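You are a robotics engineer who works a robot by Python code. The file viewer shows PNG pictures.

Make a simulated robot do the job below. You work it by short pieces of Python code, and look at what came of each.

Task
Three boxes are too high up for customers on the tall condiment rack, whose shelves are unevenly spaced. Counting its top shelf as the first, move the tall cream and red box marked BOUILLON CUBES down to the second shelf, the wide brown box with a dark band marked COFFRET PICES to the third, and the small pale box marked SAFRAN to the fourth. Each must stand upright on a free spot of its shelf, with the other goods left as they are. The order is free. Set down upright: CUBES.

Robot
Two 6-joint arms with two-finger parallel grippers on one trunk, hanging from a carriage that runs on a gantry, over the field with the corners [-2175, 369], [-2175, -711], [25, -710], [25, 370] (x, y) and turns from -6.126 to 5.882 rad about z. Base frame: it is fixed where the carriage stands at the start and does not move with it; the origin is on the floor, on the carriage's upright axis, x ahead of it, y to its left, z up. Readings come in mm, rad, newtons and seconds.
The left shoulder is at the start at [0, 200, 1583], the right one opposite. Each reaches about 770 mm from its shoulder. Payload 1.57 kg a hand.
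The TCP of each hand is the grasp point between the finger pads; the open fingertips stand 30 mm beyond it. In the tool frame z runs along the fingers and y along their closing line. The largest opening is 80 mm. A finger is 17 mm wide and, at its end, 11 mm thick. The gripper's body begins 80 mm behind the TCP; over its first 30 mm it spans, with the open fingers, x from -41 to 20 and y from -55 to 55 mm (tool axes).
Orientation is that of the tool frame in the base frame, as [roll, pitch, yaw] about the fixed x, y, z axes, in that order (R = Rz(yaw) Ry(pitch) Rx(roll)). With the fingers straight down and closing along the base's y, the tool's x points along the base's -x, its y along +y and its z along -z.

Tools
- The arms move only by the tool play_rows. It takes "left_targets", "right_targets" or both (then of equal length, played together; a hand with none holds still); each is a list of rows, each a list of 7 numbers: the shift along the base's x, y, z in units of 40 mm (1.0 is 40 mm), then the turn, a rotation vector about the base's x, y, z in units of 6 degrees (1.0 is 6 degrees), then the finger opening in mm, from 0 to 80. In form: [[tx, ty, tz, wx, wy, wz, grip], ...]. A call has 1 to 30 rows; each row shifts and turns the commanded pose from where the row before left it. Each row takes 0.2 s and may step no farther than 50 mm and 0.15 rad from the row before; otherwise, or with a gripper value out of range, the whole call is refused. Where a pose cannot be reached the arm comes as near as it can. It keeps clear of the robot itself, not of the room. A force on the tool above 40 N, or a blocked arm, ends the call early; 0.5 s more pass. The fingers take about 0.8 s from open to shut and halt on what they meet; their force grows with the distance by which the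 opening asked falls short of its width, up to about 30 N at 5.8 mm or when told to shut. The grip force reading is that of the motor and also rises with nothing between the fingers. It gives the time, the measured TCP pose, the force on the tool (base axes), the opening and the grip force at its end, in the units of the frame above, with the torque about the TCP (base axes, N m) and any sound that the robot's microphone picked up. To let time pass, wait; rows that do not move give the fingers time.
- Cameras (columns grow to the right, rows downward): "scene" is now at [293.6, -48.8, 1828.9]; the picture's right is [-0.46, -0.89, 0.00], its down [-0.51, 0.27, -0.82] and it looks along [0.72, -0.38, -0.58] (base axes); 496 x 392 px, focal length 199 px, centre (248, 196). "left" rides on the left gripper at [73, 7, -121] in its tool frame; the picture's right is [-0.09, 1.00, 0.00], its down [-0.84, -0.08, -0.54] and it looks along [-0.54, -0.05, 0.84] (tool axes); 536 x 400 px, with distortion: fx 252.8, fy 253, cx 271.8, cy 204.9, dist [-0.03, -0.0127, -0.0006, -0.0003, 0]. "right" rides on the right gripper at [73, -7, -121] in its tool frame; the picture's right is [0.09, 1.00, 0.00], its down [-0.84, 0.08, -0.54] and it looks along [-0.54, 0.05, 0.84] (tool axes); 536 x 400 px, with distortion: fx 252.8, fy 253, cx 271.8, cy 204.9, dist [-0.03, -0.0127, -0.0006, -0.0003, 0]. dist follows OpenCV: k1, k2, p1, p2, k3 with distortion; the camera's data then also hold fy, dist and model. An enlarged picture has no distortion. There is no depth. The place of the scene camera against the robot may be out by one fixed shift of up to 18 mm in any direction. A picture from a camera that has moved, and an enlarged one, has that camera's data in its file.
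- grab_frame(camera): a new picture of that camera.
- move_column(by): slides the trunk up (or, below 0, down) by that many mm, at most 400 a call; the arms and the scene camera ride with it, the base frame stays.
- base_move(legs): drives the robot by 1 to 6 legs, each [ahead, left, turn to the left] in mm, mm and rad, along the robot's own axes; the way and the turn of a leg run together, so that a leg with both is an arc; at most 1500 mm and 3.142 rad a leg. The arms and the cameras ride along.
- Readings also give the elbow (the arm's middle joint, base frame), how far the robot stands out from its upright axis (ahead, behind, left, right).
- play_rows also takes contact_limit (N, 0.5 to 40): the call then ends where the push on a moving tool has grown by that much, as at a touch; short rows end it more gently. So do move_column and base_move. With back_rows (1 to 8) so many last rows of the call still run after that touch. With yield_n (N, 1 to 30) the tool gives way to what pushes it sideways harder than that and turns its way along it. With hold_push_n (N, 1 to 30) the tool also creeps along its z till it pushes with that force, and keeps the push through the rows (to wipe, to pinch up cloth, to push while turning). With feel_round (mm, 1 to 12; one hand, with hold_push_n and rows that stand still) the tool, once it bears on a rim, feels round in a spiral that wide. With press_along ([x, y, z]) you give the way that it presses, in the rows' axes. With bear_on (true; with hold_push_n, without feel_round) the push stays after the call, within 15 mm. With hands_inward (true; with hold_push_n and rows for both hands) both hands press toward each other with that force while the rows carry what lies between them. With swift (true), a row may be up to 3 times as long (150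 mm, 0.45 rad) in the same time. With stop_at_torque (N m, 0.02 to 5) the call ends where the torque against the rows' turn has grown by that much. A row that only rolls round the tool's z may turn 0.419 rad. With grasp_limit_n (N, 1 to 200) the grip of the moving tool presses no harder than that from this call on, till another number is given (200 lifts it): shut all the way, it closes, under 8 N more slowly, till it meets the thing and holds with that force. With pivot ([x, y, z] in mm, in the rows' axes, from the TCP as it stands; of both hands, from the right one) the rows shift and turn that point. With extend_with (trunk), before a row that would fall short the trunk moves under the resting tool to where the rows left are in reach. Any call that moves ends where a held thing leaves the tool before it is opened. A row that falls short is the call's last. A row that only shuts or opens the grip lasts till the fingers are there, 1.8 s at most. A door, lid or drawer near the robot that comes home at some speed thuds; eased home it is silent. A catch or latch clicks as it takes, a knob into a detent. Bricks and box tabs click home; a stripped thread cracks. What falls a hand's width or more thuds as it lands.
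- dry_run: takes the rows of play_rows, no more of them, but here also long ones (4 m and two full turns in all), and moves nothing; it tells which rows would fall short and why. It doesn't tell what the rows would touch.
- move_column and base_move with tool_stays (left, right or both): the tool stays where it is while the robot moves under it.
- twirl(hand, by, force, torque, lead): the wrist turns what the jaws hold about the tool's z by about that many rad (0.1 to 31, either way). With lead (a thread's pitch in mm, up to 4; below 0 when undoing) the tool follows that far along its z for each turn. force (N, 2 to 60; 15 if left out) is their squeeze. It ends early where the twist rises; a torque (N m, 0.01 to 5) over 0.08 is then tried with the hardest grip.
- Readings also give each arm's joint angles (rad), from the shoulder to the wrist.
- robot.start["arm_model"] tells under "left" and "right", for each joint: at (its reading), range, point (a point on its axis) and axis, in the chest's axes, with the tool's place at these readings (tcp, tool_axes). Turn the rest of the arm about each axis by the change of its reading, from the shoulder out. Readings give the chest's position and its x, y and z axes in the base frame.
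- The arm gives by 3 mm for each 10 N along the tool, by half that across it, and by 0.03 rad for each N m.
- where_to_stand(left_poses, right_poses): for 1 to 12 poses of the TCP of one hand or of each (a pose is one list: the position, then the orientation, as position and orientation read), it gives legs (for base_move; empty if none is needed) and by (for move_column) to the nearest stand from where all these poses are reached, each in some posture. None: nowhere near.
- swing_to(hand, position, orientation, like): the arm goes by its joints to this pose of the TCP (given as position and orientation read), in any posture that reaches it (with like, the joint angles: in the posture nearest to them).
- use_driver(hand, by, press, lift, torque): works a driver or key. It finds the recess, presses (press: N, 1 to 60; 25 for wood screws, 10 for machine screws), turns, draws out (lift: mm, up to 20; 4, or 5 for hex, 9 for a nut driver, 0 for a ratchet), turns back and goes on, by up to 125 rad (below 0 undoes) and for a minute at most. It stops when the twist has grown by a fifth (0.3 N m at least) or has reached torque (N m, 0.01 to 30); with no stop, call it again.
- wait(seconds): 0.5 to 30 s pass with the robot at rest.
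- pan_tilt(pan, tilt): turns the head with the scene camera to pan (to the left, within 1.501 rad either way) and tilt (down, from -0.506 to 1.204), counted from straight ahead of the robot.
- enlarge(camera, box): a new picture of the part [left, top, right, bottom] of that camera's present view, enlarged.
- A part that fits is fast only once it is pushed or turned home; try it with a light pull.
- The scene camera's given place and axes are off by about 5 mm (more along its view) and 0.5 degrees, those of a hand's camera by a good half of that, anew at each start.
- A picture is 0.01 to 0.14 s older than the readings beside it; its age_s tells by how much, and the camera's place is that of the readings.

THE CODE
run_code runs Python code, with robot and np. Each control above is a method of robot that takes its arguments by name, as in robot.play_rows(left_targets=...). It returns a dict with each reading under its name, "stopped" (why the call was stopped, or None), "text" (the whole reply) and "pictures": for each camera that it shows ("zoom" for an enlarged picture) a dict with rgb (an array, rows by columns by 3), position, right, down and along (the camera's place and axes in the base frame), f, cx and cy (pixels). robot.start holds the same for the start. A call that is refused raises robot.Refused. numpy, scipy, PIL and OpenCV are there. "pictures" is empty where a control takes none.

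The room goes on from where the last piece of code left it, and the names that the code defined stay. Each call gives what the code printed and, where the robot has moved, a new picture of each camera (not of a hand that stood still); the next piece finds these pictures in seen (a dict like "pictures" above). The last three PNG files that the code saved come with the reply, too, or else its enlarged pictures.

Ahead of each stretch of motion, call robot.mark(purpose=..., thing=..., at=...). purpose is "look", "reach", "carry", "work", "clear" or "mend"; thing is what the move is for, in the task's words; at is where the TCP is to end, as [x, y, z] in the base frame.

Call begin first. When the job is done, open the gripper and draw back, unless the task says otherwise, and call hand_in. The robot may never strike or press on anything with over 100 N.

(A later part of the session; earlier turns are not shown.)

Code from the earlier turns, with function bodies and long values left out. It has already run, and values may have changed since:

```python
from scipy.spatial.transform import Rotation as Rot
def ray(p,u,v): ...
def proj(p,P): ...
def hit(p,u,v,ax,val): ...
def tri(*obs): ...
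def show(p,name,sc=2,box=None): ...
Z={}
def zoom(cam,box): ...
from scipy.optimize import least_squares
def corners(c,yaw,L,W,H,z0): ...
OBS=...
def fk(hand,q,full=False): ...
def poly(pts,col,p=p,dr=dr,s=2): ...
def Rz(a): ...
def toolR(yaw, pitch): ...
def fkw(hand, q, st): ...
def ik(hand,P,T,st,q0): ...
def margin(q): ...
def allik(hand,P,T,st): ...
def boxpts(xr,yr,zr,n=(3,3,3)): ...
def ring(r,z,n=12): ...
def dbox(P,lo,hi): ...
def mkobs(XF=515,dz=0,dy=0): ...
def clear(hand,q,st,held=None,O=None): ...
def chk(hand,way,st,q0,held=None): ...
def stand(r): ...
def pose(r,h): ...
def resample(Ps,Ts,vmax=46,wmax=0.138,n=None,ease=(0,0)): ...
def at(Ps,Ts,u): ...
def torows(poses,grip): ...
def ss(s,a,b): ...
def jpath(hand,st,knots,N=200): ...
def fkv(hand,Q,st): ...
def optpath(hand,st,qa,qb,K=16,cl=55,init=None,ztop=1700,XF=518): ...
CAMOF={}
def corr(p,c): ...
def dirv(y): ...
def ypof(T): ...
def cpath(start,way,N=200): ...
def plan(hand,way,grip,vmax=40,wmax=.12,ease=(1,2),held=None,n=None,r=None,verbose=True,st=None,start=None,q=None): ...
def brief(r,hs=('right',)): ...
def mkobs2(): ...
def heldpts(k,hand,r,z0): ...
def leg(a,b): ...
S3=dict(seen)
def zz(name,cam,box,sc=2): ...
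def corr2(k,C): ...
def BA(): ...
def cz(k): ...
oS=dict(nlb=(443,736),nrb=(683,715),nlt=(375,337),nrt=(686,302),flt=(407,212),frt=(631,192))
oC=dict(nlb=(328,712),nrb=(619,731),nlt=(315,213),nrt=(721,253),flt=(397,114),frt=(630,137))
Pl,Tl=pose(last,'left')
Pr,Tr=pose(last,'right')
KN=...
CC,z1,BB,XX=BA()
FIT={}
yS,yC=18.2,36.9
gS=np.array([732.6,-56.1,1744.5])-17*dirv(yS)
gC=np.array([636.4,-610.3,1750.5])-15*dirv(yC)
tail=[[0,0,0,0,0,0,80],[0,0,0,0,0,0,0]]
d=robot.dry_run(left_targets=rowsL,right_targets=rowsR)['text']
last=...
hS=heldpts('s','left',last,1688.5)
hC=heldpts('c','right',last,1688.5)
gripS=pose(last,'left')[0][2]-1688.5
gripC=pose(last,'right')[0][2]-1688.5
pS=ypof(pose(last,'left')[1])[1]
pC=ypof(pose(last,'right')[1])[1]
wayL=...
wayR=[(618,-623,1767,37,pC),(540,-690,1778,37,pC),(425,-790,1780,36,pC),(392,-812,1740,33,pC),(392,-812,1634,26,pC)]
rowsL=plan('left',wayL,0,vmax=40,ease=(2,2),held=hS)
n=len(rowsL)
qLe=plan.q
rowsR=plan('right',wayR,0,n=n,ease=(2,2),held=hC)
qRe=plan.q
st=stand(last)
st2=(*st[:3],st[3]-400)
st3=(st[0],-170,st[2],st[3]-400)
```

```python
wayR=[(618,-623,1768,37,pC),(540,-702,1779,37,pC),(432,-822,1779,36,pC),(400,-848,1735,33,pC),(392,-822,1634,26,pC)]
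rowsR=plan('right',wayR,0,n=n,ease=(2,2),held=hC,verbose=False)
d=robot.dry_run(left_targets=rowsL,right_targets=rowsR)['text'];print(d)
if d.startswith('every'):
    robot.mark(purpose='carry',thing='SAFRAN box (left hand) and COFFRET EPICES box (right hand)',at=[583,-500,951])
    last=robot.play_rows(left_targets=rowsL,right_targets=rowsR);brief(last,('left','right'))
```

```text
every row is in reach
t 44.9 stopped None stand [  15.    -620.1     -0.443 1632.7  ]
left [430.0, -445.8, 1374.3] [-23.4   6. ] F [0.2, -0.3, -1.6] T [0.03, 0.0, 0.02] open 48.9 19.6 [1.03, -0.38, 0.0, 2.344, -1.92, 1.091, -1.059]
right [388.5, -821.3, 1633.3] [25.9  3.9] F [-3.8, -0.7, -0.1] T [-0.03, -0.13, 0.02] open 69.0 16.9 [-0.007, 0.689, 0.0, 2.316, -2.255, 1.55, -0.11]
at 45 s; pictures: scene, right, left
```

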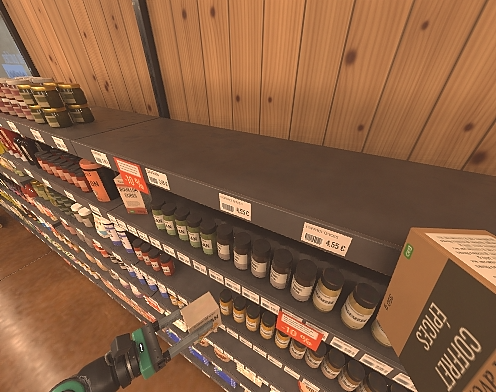

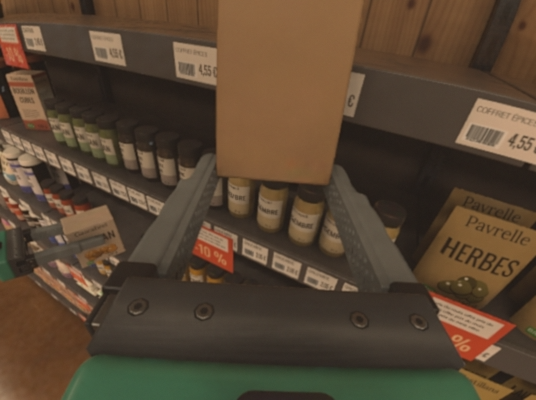

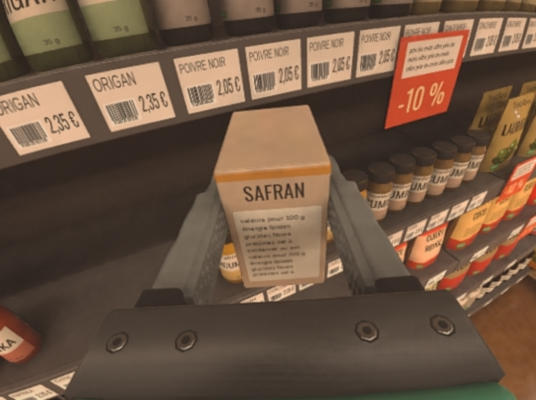

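```python
print(last['text'])
zz('m1','scene',[300,205,496,392]);zz('m2','right',[130,0,450,239])
Z['m3']=seen['right'];CAMOF['m3']='right';show(Z['m3'],'m3.png',2)
```

```text
t: 44.9
left_position: [430.0, -445.8, 1374.3]
left_orientation: [3.119, -1.466, -0.385]
left_wrist_force: [0.2, -0.3, -1.6]
left_wrist_torque: [0.03, 0.0, 0.02]
left_opening: 48.9
left_gripper_force: 19.6
left_joint angles: [1.03, -0.38, 0.0, 2.344, -1.92, 1.091, -1.059]
left_elbow: [30.8, -483.7, 1339.8]
right_position: [388.5, -821.3, 1633.3]
right_orientation: [3.103, -1.503, 0.491]
right_wrist_force: [-3.8, -0.7, -0.1]
right_wrist_torque: [-0.03, -0.13, 0.02]
right_opening: 69.0
right_gripper_force: 16.9
right_joint angles: [-0.007, 0.689, 0.0, 2.316, -2.255, 1.55, -0.11]
right_elbow: [126.8, -893.7, 1420.1]
left joints allow a turn about the tool's z of: [1.92, -4.014]
right joints allow a turn about the tool's z of: [2.967, -2.793]
trunk travel left (down, up): [-632.0, 4.0]
robot x, y, heading: [17.6, -620.6, -0.445]
stands out: [478.0, 108.0, 377.0, 263.0]
chest position: [15.0, -620.1, 1632.7]
chest axes: [[0.9036, -0.4283, -0.0003], [0.4283, 0.9036, -0.0002], [0.0004, 0.0, 1.0]]
head pan, tilt: [0.951, 0.602]
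at 45 s; pictures: m1.png, m2.png, m3.png
```

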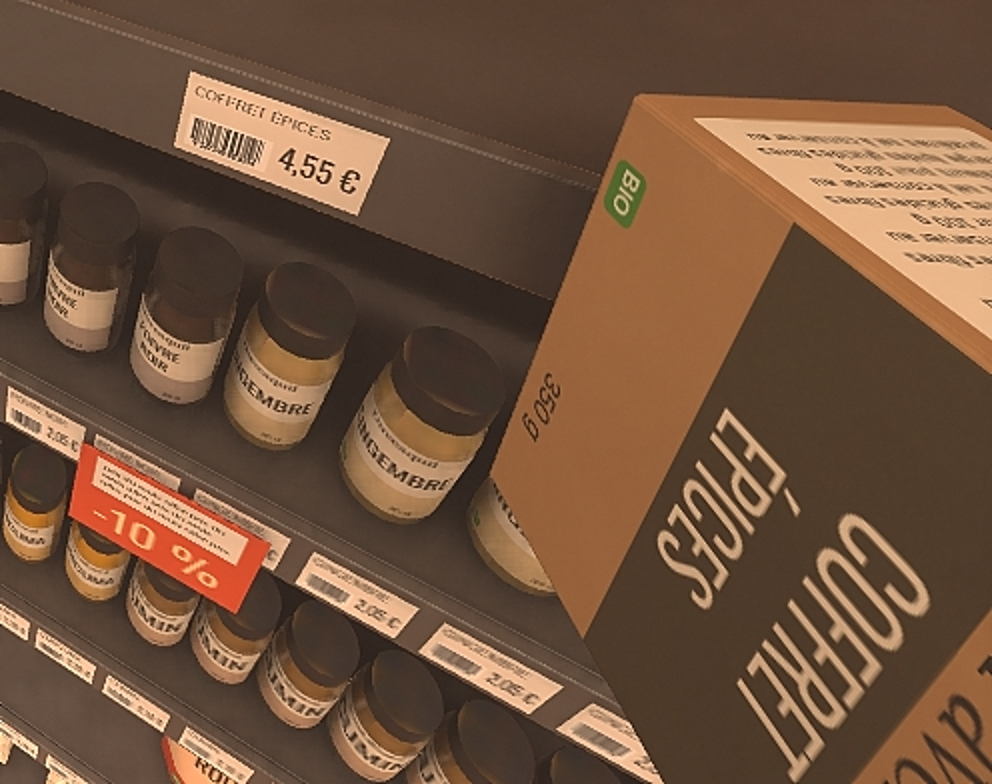

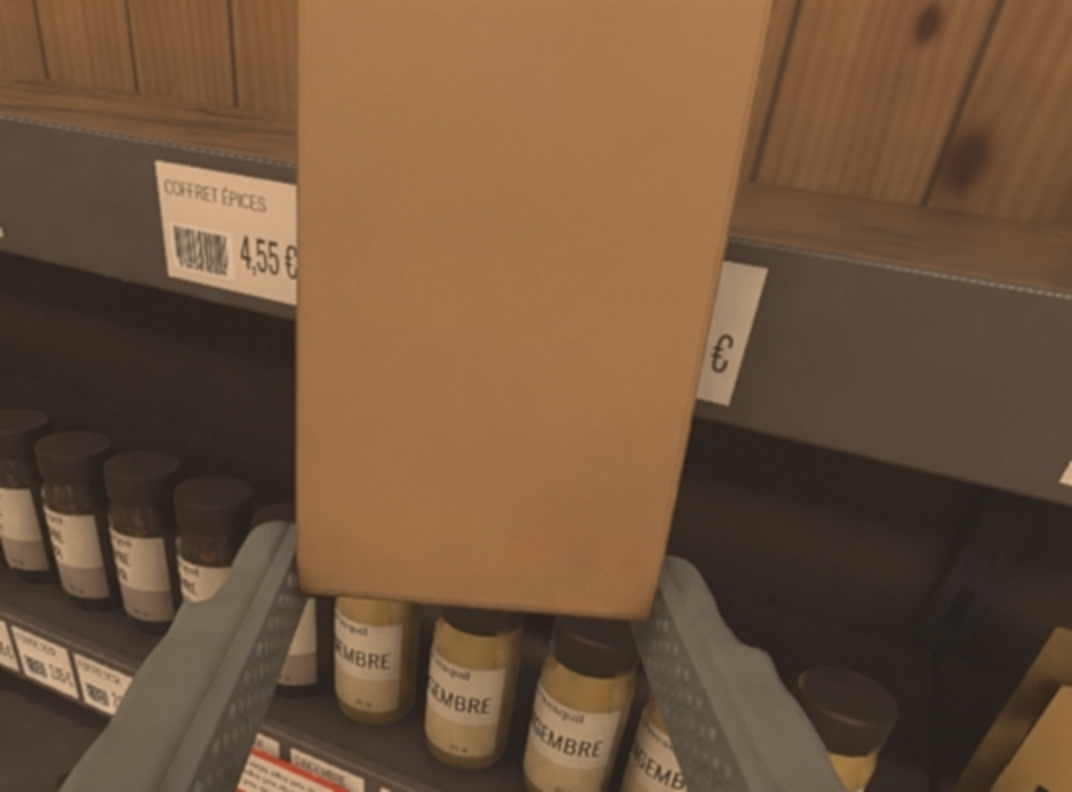

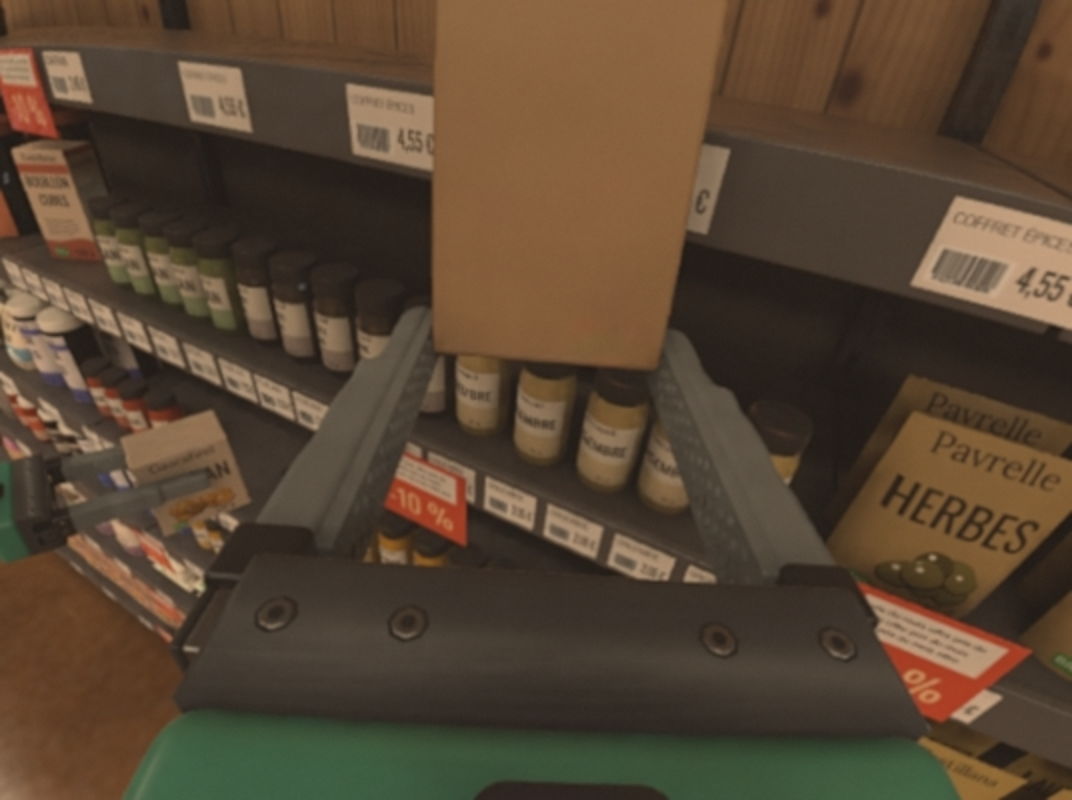

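```python
Lc,Wc,Hc=129.8,69.0,109.6
LOC={n1+n2+n3:np.array([i*Lc/2,j*Wc/2,k*Hc/2]) for n1,i in(('n',-1),('f',1)) for n2,j in(('l',1),('r',-1)) for n3,k in(('b',-1),('t',1))}
def fitbox(pts,edges,c0,R0):
    P={p:cz(p) for p in set([a[0] for a in pts]+[a[0] for a in edges])}
    def W(x): R=Rot.from_rotvec(x[3:]).as_matrix()@R0;return {n:x[:3]+R@v for n,v in LOC.items()},R
    def f(x):
        C,_=W(x);res=[2*proj(P[p],C[n])-np.array(uv) for p,n,uv in pts]
        for p,a,b,uv in edges:
            A=2*proj(P[p],C[a]);B=2*proj(P[p],C[a]*.7+C[b]*.3);d=(B-A)/np.linalg.norm(B-A);w=np.array(uv)-A;res.append([d[0]*w[1]-d[1]*w[0]])
        return np.concatenate(res)
    r=least_squares(f,[*c0,0,0,0]);C,R=W(r.x);print('res',r.fun.round(1));return r.x[:3],R,C
R0=Rz(np.radians(26))@Rot.from_euler('y',-90,degrees=True).as_matrix()
cM,RM,CM=fitbox([('m1','flb',(636,94)),('m1','frb',(949,106)),('m1','nlb',(489,477)),('m2','nlt',(299,593)),('m2','nrt',(650,620))],
 [('m2','nlt','flt',(298,0)),('m2','nrt','frt',(771,0)),('m1','flb','flt',(992,362)),('m1','nlb','nlt',(666,784))],[470,-780,1700],R0)
Pr,Tr=pose(last,'right')
print(cM,RM,Rot.from_matrix(RM).as_euler('ZYX',degrees=True))
for n,v in CM.items(): print(n,v.round(1),(Tr.T@(v-Pr)).round(1))
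print('com tool',Tr.T@(cM-Pr))
print('rail',hit(cz('m1'),300/2,99/2,2,1688),hit(cz('m1'),600/2,187/2,2,1688),hit(cz('m1'),550/2,298/2,0,524))
```

```text
res [-1.2 -1.  -1.2  0.5  2.8 -2.9 -3.1 -3.   1.9  1.4  1.7 -5.  -2.7 -0.5]
[ 460.203 -789.034 1685.947] [[ 0.188 -0.432 -0.882]
 [ 0.097  0.902 -0.421]
 [ 0.977 -0.007  0.211]] [ 27.33  -77.813  -1.79 ]
nlb [ 481.5 -741.1 1610.7] [-14.4 -31.5 119.9]
nlt [ 384.8 -787.3 1633.8] [  1.4 -32.2  11.5]
nrb [ 511.3 -803.4 1611.2] [-14.2  37.5 119.5]
nrt [ 414.6 -849.5 1634.3] [ 1.7 36.8 11. ]
flb [ 505.8 -728.6 1737.6] [114.  -31.8 138.7]
flt [ 409.1 -774.7 1760.7] [129.8 -32.6  30.2]
frb [ 535.6 -790.8 1738. ] [114.3  37.2 138.2]
frt [ 438.9 -836.9 1761.2] [130.1  36.4  29.8]
com tool [57.84   2.468 74.85 ]
rail [ 524.183 -660.953 1688.   ] [ 529.466 -741.644 1688.   ] [ 524.    -744.72  1644.662]
at 45 s; pictures: none, as the robot has not moved
```

```python
robot.mark(purpose='mend',thing='COFFRET EPICES box',at=[388.5,-821.3,1633.3])
last=robot.play_rows(right_targets=[[0,0,0,0,0,0,0]]*4,grasp_limit_n=200);print(last['text'])
zz('m4','right',[130,0,450,239])
```

```text
t: 45.8
left_position: [430.1, -445.7, 1374.3]
left_orientation: [3.123, -1.466, -0.386]
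left_wrist_force: [0.6, 0.2, -1.6]
left_mean force: [0.34, 0.17, -1.27]
left_wrist_torque: [0.03, 0.01, -0.01]
left_opening: 48.9
left_gripper_force: 19.7
left_joint angles: [1.03, -0.38, 0.0, 2.344, -1.92, 1.089, -1.058]
left_elbow: [30.8, -483.7, 1339.8]
right_position: [388.6, -821.4, 1633.2]
right_orientation: [3.115, -1.5, 0.482]
right_wrist_force: [-2.6, -1.2, 0.2]
right_mean force: [-3.35, -0.57, 0.07]
right_wrist_torque: [-0.04, -0.06, -0.05]
right_opening: 68.2
right_gripper_force: 30.3
right_joint angles: [-0.005, 0.691, 0.0, 2.314, -2.253, 1.555, -0.108]
right_elbow: [129.5, -891.8, 1416.9]
right joints allow a turn about the tool's z of: [2.967, -2.793]
trunk travel left (down, up): [-632.0, 4.0]
robot x, y, heading: [17.6, -620.6, -0.445]
stands out: [478.0, 108.0, 377.0, 263.0]
chest position: [15.0, -620.1, 1632.7]
chest axes: [[0.9036, -0.4283, -0.0003], [0.4283, 0.9036, -0.0002], [0.0004, 0.0, 1.0]]
head pan, tilt: [0.951, 0.602]
at 46 s; pictures: scene, m4.png
```

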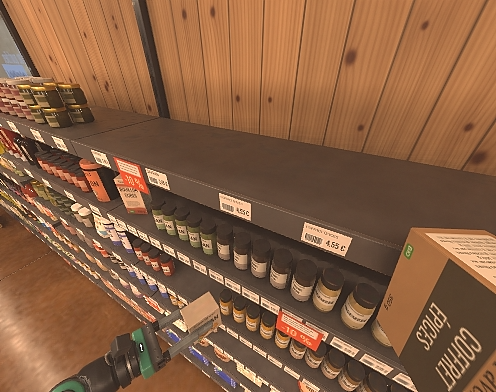

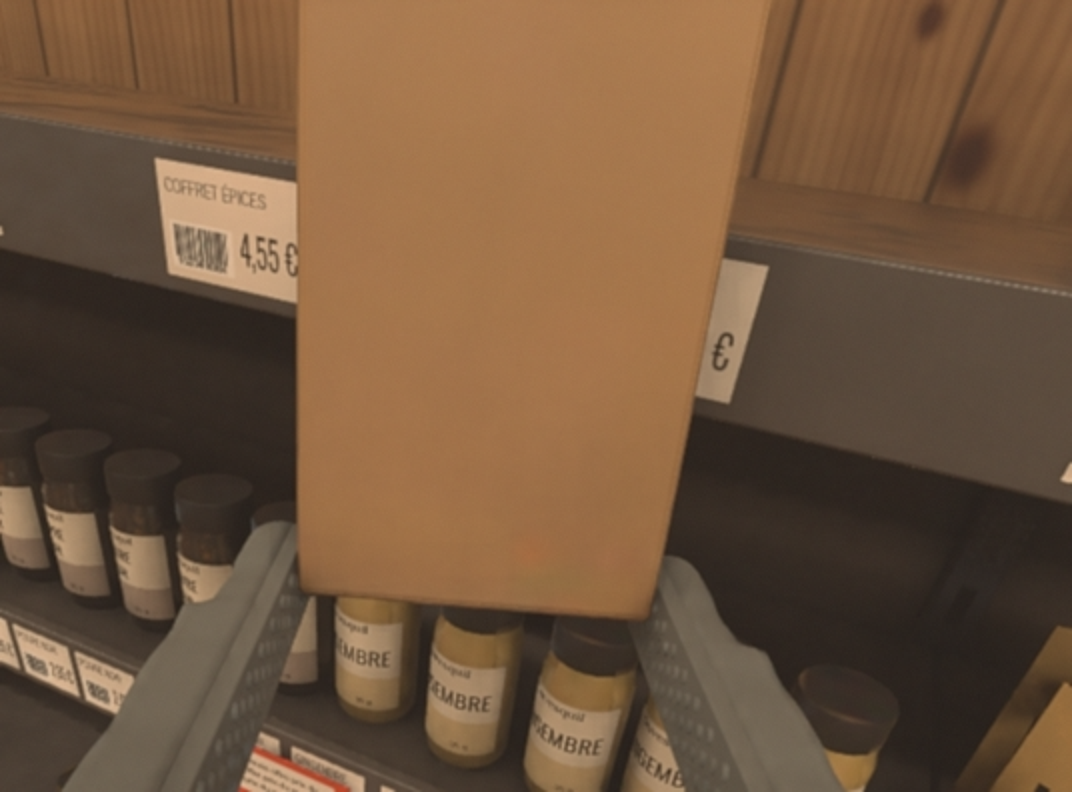

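```python
PIN=np.array([5,0,21.])
def pinchway(items,yaw):
    return [(*(np.array(p)-toolR(yaw,pt)@PIN),yaw,pt) for p,pt in items]
Pr,Tr=pose(last,'right');pin0=Pr+Tr@PIN;yM=ypof(Tr)[0];print(pin0,yM)
u=dirv(yM);up=np.array([0,0,1.])
chk('right',pinchway([(pin0+35*up,13),(pin0+75*up,20),(pin0+115*up+15*u,20),(pin0+150*up+60*u,20),(pin0+152*up+180*u,15)],yM),stand(last),np.array(last['right_joint angles']))
rows=plan('right',pinchway([(pin0+35*up,13)],yM),0,n=8,ease=(2,2),verbose=False)
robot.mark(purpose='mend',thing='COFFRET EPICES box',at=[float(x) for x in plan.end[0]])
last=robot.play_rows(right_targets=rows+[[0,0,0,0,0,0,0]]*2);brief(last)
print(last.get('right_mean force'))
zz('m5','scene',[300,205,496,392]);zz('m6','right',[130,0,450,239])
```

```text
[ 407.727 -812.024 1636.703] 26.089094378290326
(np.float64(388.33941226944034), np.float64(-821.5171015936974), np.float64(1671.5546407276481), np.float64(26.089094378290326), 13) [-0.02  0.96  2.24 -2.25  1.83  0.04] e0.0 m0.17 {}
(np.float64(388.4677352010755), np.float64(-821.4542671220889), np.float64(1714.1864788162625), np.float64(26.089094378290326), 20) [-0.04  1.2   2.09 -2.24  2.02  0.13] e0.0 m-0.01 {}
(np.float64(401.9394046572309), np.float64(-814.8577436389131), np.float64(1754.1864788162625), np.float64(26.089094378290326), 20) [-0.08  1.33  1.95 -2.28  2.01  0.11] e0.0 m-0.01 {}
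(np.float64(442.35441302569706), np.float64(-795.0681731893856), np.float64(1789.1864788162625), np.float64(26.089094378290326), 20) [-0.18  1.45  1.7  -2.42  1.93  0.01] e0.0 m0.08 {}
(np.float64(550.0066208035176), np.float64(-742.3553064631574), np.float64(1789.3080897260606), np.float64(26.089094378290326), 15) [-0.35  1.5   1.24 -2.62  1.49 -0.2 ] e0.0 m0.25 {}
t 47.9 stopped None stand [  14.6   -620.1     -0.443 1632.7  ]
right [387.4, -822.2, 1671.8] [26.4 13.4] F [-10.1, -1.4, -0.4] T [-0.09, 0.09, 0.18] open 68.2 30.2 [-0.019, 0.96, 0.0, 2.239, -2.246, 1.838, 0.047]
[-10.21, -0.65, 0.54]
at 48 s; pictures: scene, right, m5.png, m6.png
```

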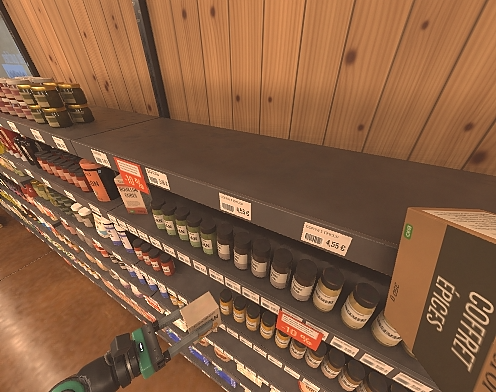

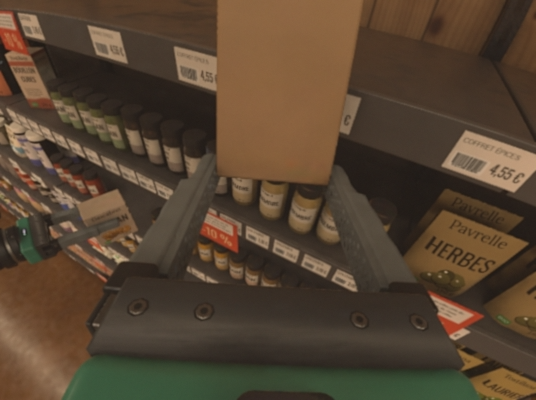

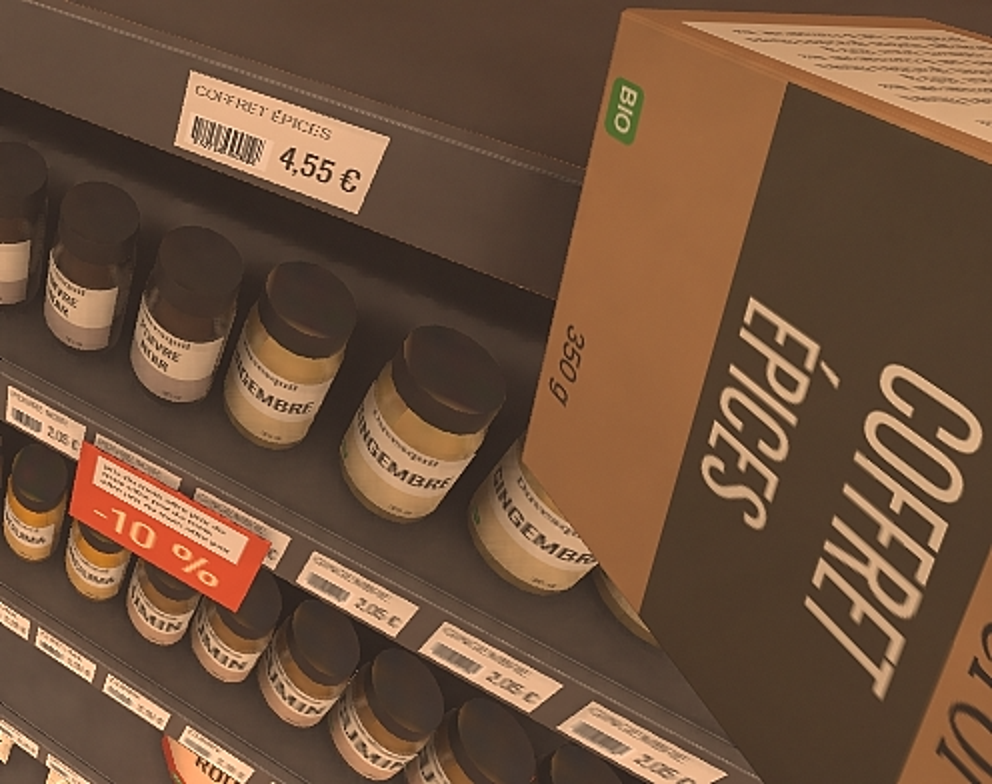

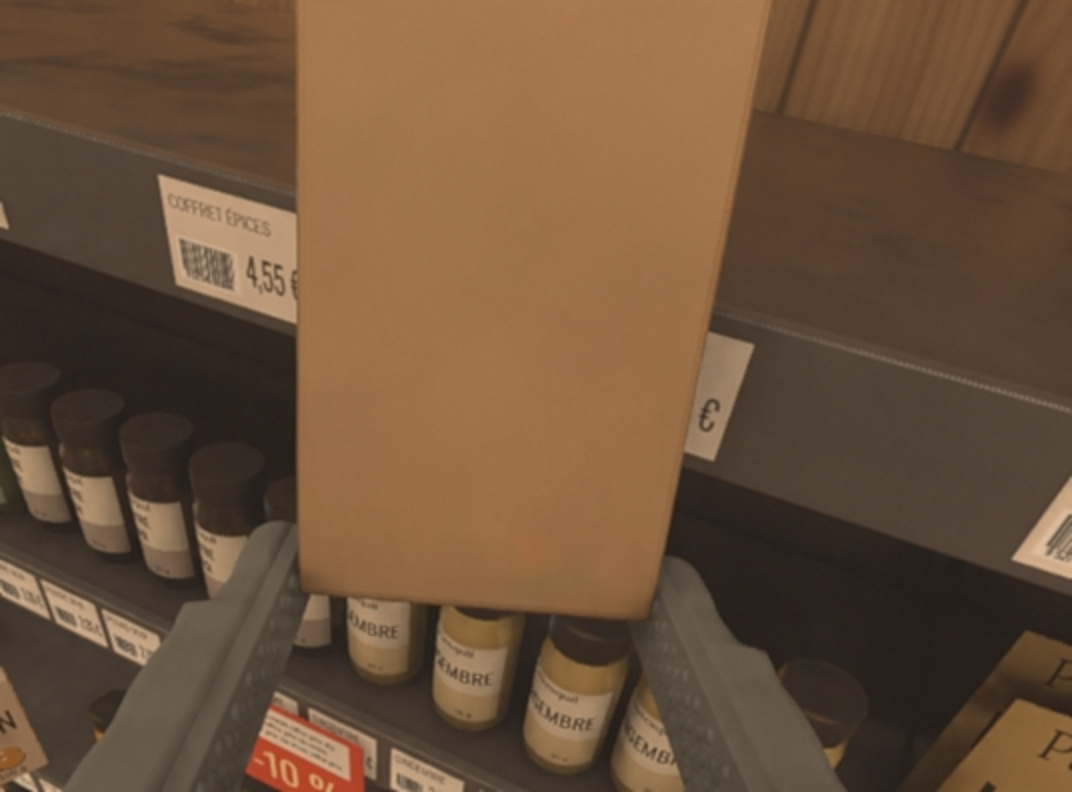

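```python
rows=[[*((5*up-1.0*u)/40),0,0,0,0]]*5+[[0,0,0,0,0,0,0]]*3
Pr,Tr=pose(last,'right')
robot.mark(purpose='mend',thing='COFFRET EPICES box',at=[float(x) for x in Pr+25*up-5*u])
last=robot.play_rows(right_targets=rows,contact_limit=12);brief(last)
print(last.get('right_mean force'))
zz('m7','scene',[300,175,496,362]);zz('m8','right',[130,0,450,239])
```

```text
t 50.4 stopped None stand [  15.    -620.1     -0.443 1632.7  ]
right [386.6, -824.6, 1697.0] [25.9 13.5] F [-0.4, 0.0, -0.7] T [-0.14, 0.28, 0.0] open 68.6 30.0 [-0.014, 1.056, 0.0, 2.199, -2.234, 1.878, 0.096]
[0.06, 0.0, -0.08]
at 50 s; pictures: scene, right, m7.png, m8.png
```

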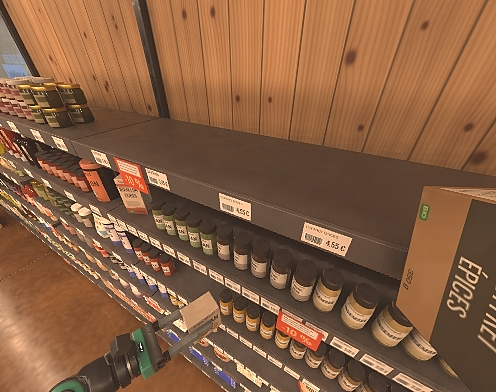

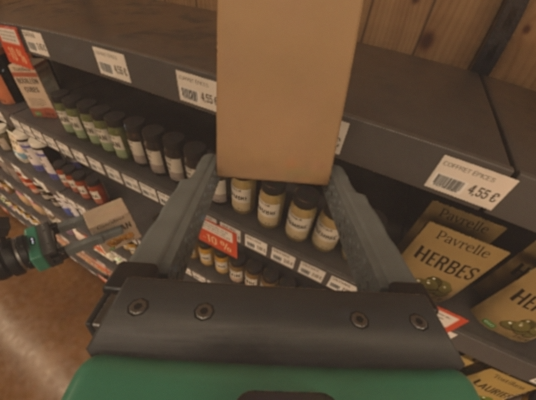

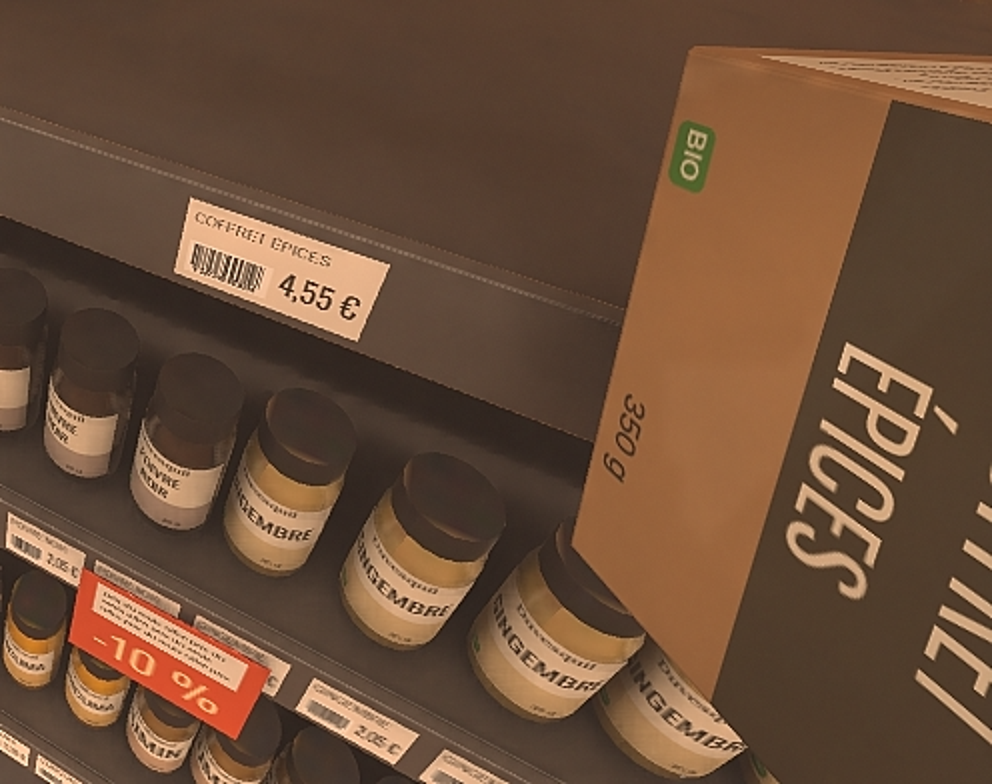

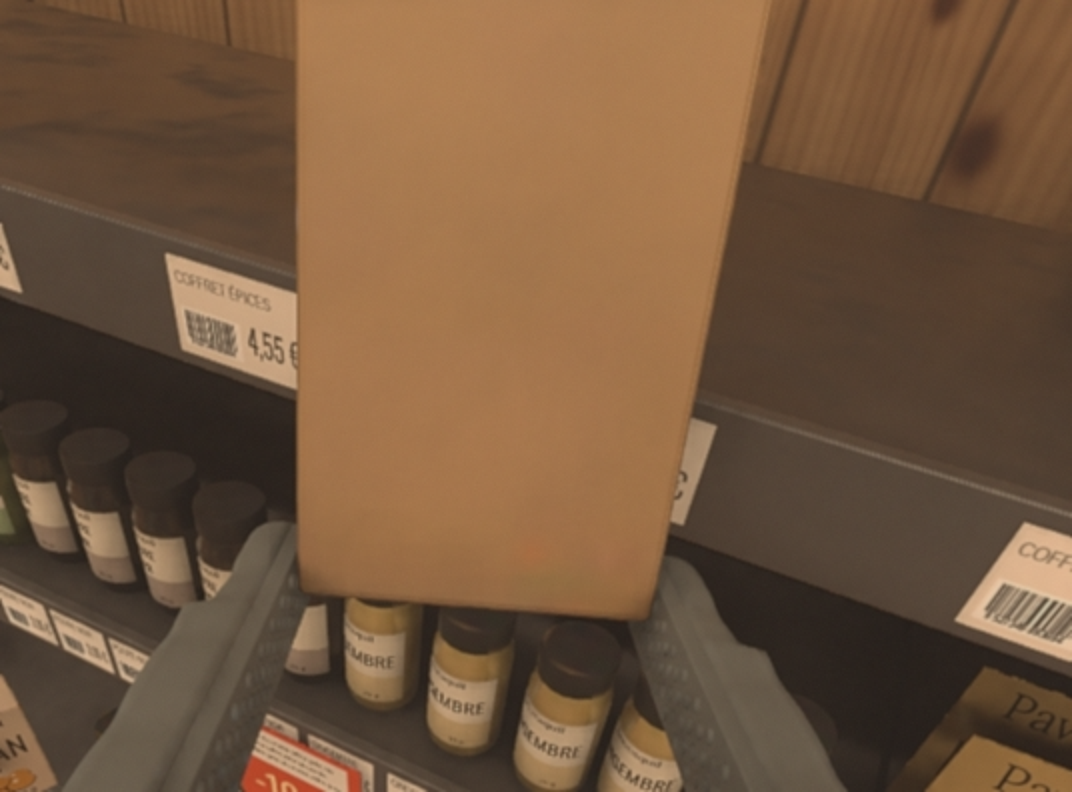

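```python
st=stand(last)
c3=Rz(-st[2])@(np.array(S3['scene']['position'])-[st[0],st[1],st[3]]);print('cam rel',c3,S3['scene']['position'])
c0=np.array([293.6,-48.8])
A=np.array([[1,np.cos(-.48),-np.sin(-.48)],[0,np.sin(-.48),np.cos(-.48)],[1,np.cos(.95),-np.sin(.95)],[0,np.sin(.95),np.cos(.95)]])
print('axis x, fwd, left',np.linalg.lstsq(A,[*c0,*c3[:2]],rcond=None)[0])
def probe(target,step,nn=20):
    P,T=pose(last,'right');Pt=np.array(target[:3],float);Tt=toolR(*target[3:])
    rows=torows([(P,T),(Pt,Tt)],0)+[[*(np.array(step)/40),0,0,0,0]]*nn
    return robot.dry_run(right_targets=rows)['text']
print(probe((432,-822,1779,36,4),(0,10,0)))
print(probe((480,-770,1779,36,4),(-5,10,0)))
print(probe((432,-822,1830,36,4),(0,10,0)))
```

```text
cam rel [262.29   86.587 247.4  ] [ 289.1 -654.2 1880.1]
axis x, fwd, left [199.981 106.125  -0.186]
every row is in reach
right hand would fall short: row 14, 15, 16, 17, 18, 19, 20, 21 (row 14: the arm would meet the robot's body; short by 6.0 mm and 0.0 rad; no clear posture reaches the last pose from here; it does with the tool turned by [0.122, -0.14, 0.192] rad about the base axes; with extend_with the robot looks for a place from which the rows are in reach)
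every row is in reach
at 50 s; pictures: scene
```

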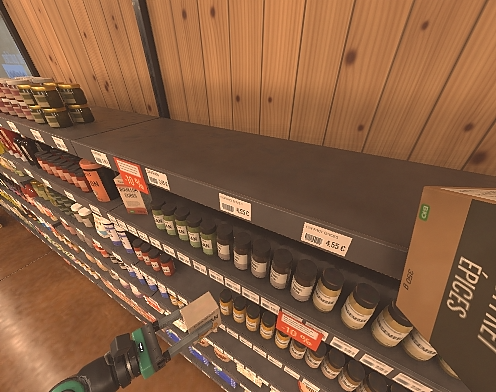

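```python
R0=Rz(np.radians(26))@Rot.from_euler('y',-68,degrees=True).as_matrix()
cM,RM,CM=fitbox([('m7','flb',(691,45)),('m7','nlb',(570,548)),('m8','nlt',(299,594)),('m8','nrt',(650,620))],
 [('m8','nlt','flt',(296,0)),('m8','nrt','frt',(768,0)),('m7','flb','flt',(992,122)),('m7','nlb','nlt',(790,784)),('m7','flb','frb',(992,57))],[470,-780,1730],R0)
Pr,Tr=pose(last,'right');print(Rot.from_matrix(RM).as_euler('ZYX',degrees=True))
CT={n:Tr.T@(v-Pr) for n,v in CM.items()}
for n,v in CM.items(): print(n,v.round(1),CT[n].round(1))
Cv=np.array(list(CT.values()));hM=np.array([Cv[i]*(1-t)+Cv[j]*t for i in range(8) for j in range(i) if bin(i^j).count('1')==1 for t in np.linspace(0,1,14)])
NB=(CT['nlb']+CT['nrb'])/2;nb0=Pr+Tr@NB;print(nb0)
def nbway(items,yaw): return [(*(np.array(p,float)-toolR(yaw,pt)@NB),yaw,pt) for p,pt in items]
yM=26.0;u=dirv(yM)
def along(x,z): p=nb0+u*(x-nb0[0])/u[0];p[2]=z;return p
way=nbway([(along(nb0[0]-2,1700),14),(along(520,1706),20),(along(548,1702),30),(along(568,1697),39)],yM)
rows=plan('right',way,0,vmax=14,wmax=.045,ease=(2,2),held=hM);print(len(rows))
print(robot.dry_run(right_targets=rows)['text'])
```

```text
res [-4.7  2.5  6.  -6.4 -0.6 -2.2  2.5  3.2  2.9 -4.8  2.9 -7.  -0.2]
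[ 27.154 -68.581  -3.019]
nlb [ 477.8 -745.9 1655.3] [-13.5 -31.  122.9]
nlt [ 384.5 -787.2 1695.2] [  1.5 -34.5  14.4]
nrb [ 506.2 -808.7 1656.6] [-12.4  38.  120.8]
nrt [ 412.9 -850.1 1696.6] [ 2.6 34.4 12.3]
flb [ 520.  -724.2 1776.1] [115.1 -32.5 140.8]
flt [ 426.7 -765.6 1816.1] [130.1 -36.1  32.3]
frb [ 548.4 -787.1 1777.4] [116.2  36.5 138.7]
frt [ 455.1 -828.5 1817.4] [131.2  32.9  30.2]
[ 491.996 -777.291 1655.928]
[ 386. -825. 1702.] 26 [-0.01  1.07  2.19 -2.23  1.88  0.1 ] e0.0 m0.12 {'held': (7, 's1')}
[ 386. -825. 1711.] 26 [-0.01  1.1   2.18 -2.22  1.89  0.12] e0.0 m0.11 {'held': (11, 's1')}
[ 385. -825. 1724.] 26 [-0.01  1.15  2.15 -2.21  1.91  0.14] e0.0 m0.10 {'held': (16, 's1')}
[ 385. -826. 1738.] 26 [-0.01  1.2   2.12 -2.21  1.92  0.15] e0.0 m0.08 {'held': (21, 's1')}
[ 391. -823. 1749.] 26 [-0.03  1.25  2.06 -2.23  1.94  0.14] e0.0 m0.06 {'held': (22, 's1')}
[ 402. -817. 1754.] 26 [-0.06  1.29  1.99 -2.27  1.96  0.12] e0.0 m0.05 {'held': (19, 's1')}
[ 414. -811. 1758.] 26 [-0.1   1.33  1.91 -2.32  1.97  0.08] e0.0 m0.03 {'held': (18, 's1')}
[ 425. -806. 1762.] 26 [-0.14  1.38  1.83 -2.36  1.99  0.05] e0.0 m0.02 {'held': (18, 's1')}
[ 435. -801. 1766.] 26 [-0.17  1.42  1.74 -2.41  2.    0.02] e0.0 m0.01 {'held': (17, 's1')}
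[ 444. -797. 1770.] 26 [-0.19  1.47  1.65 -2.45  2.01 -0.02] e0.0 m-0.00 {'held': (15, 's1')}
[ 453. -792. 1773.] 26 [-0.22  1.52  1.55 -2.49  2.02 -0.05] e0.0 m-0.01 {'held': (14, 's1')}
[ 463. -788. 1776.] 26 [-0.25  1.57  1.44 -2.53  2.01 -0.09] e0.0 m-0.00 {'held': (12, 's1')}
[ 471. -783. 1779.] 26 [-0.27  1.62  1.33 -2.58  2.   -0.13] e0.0 m0.01 {'held': (11, 's1')}
[ 480. -779. 1781.] 26 [-0.29  1.67  1.2  -2.62  1.98 -0.16] e0.0 m0.03 {'held': (9, 's1')}
[ 486. -776. 1783.] 26 [-0.31  1.72  1.11 -2.65  1.96 -0.19] e0.0 m0.05 {'held': (8, 's1')}
[ 489. -775. 1784.] 26 [-0.32  1.74  1.05 -2.67  1.95 -0.2 ] e0.0 m0.06 {'held': (8, 's1')}
16
every row is in reach
at 50 s; pictures: scene
```

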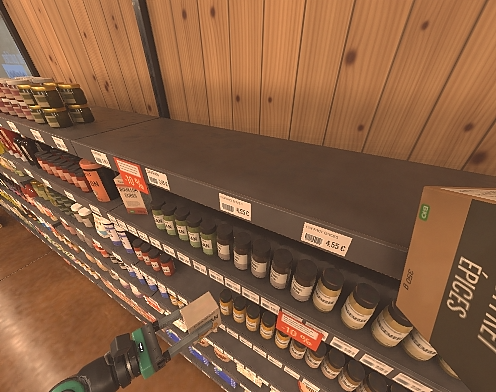

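```python
way=nbway([(along(nb0[0]-2,1700),13.5),(along(522,1705),16),(along(552,1701),25),(along(572,1695),39)],yM)
rows=plan('right',way,0,vmax=14,wmax=.045,ease=(2,2),held=hM,verbose=False);print(len(rows),plan.q,plan.end[0])
d=robot.dry_run(right_targets=rows)['text'];print(d)
if d.startswith('every'):
    robot.mark(purpose='mend',thing='COFFRET EPICES box',at=[float(x) for x in plan.end[0]])
    last=robot.play_rows(right_targets=rows+[[0,0,0,0,0,0,0]]*2);brief(last);print(last.get('right_mean force'))
    zz('m9','scene',[330,100,496,245]);zz('m10','right',[130,0,450,239])
```

```text
18 [-0.322  1.738  0.     1.036 -2.674  1.931 -0.21 ] [ 492.65  -773.047 1781.76 ]
every row is in reach
t 54.5 stopped None stand [  15.    -620.1     -0.443 1632.7  ]
right [492.9, -772.1, 1781.1] [26.1 39.4] F [-0.2, -0.4, 0.0] T [-0.13, 0.35, 0.01] open 68.6 30.7 [-0.325, 1.74, 0.0, 1.031, -2.676, 1.936, -0.211]
[0.31, 0.38, 0.08]
at 55 s; pictures: scene, right, m9.png, m10.png
```

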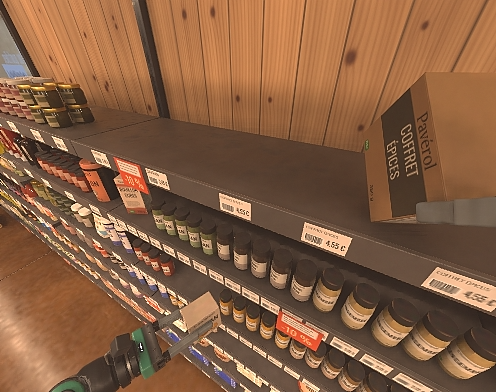

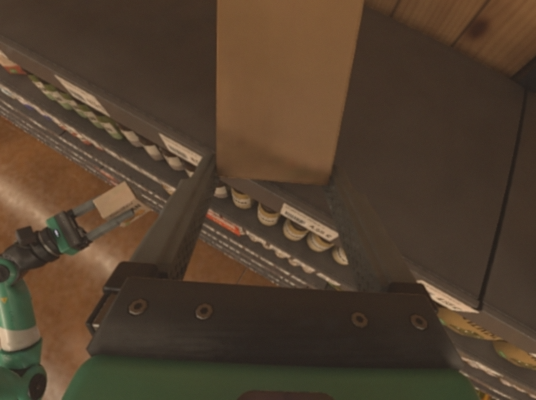

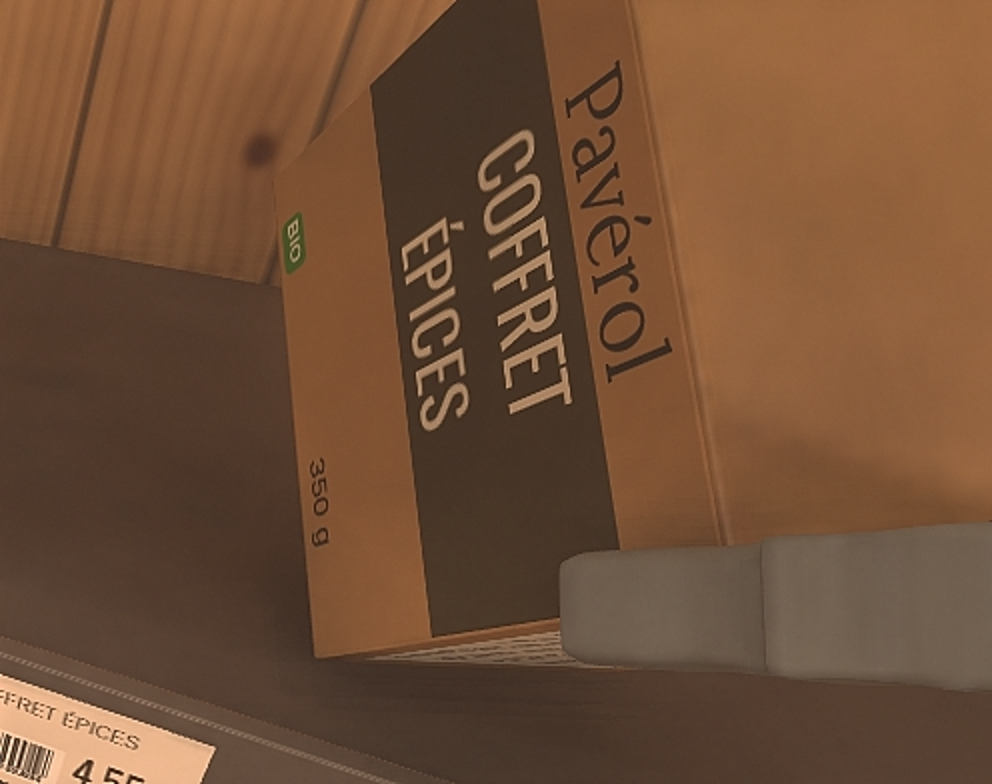

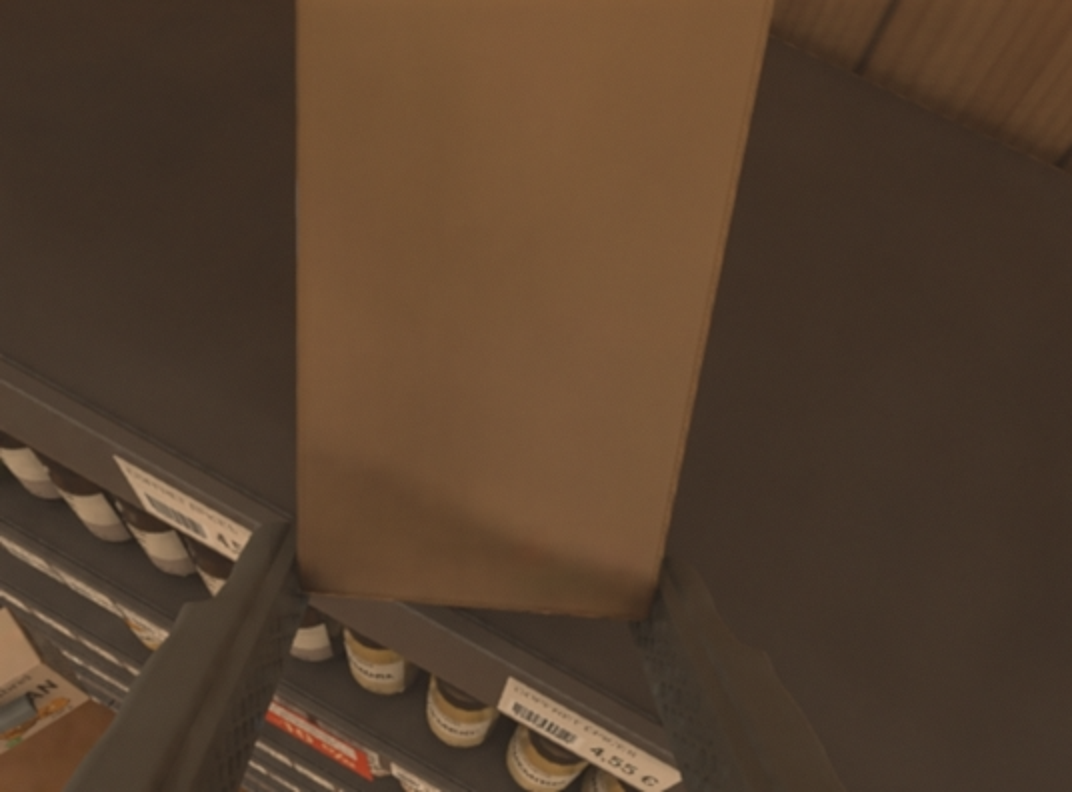

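```python
last=robot.play_rows(right_targets=[[0,0,0,0,0,0,0]]*5,grasp_limit_n=10);brief(last);print(last.get('right_mean force'))
zz('m11','scene',[330,100,496,245]);zz('m12','right',[130,0,450,239])
```

```text
t 56.2 stopped None stand [  15.1   -620.1     -0.443 1632.8  ]
right [492.2, -772.2, 1782.3] [26.4 38.8] F [-2.1, 1.5, 3.4] T [0.04, 0.05, 0.11] open 69.3 11.5 [-0.323, 1.74, 0.0, 1.035, -2.669, 1.93, -0.209]
[-0.23, 0.85, 0.1]
at 56 s; pictures: scene, m11.png, m12.png
```

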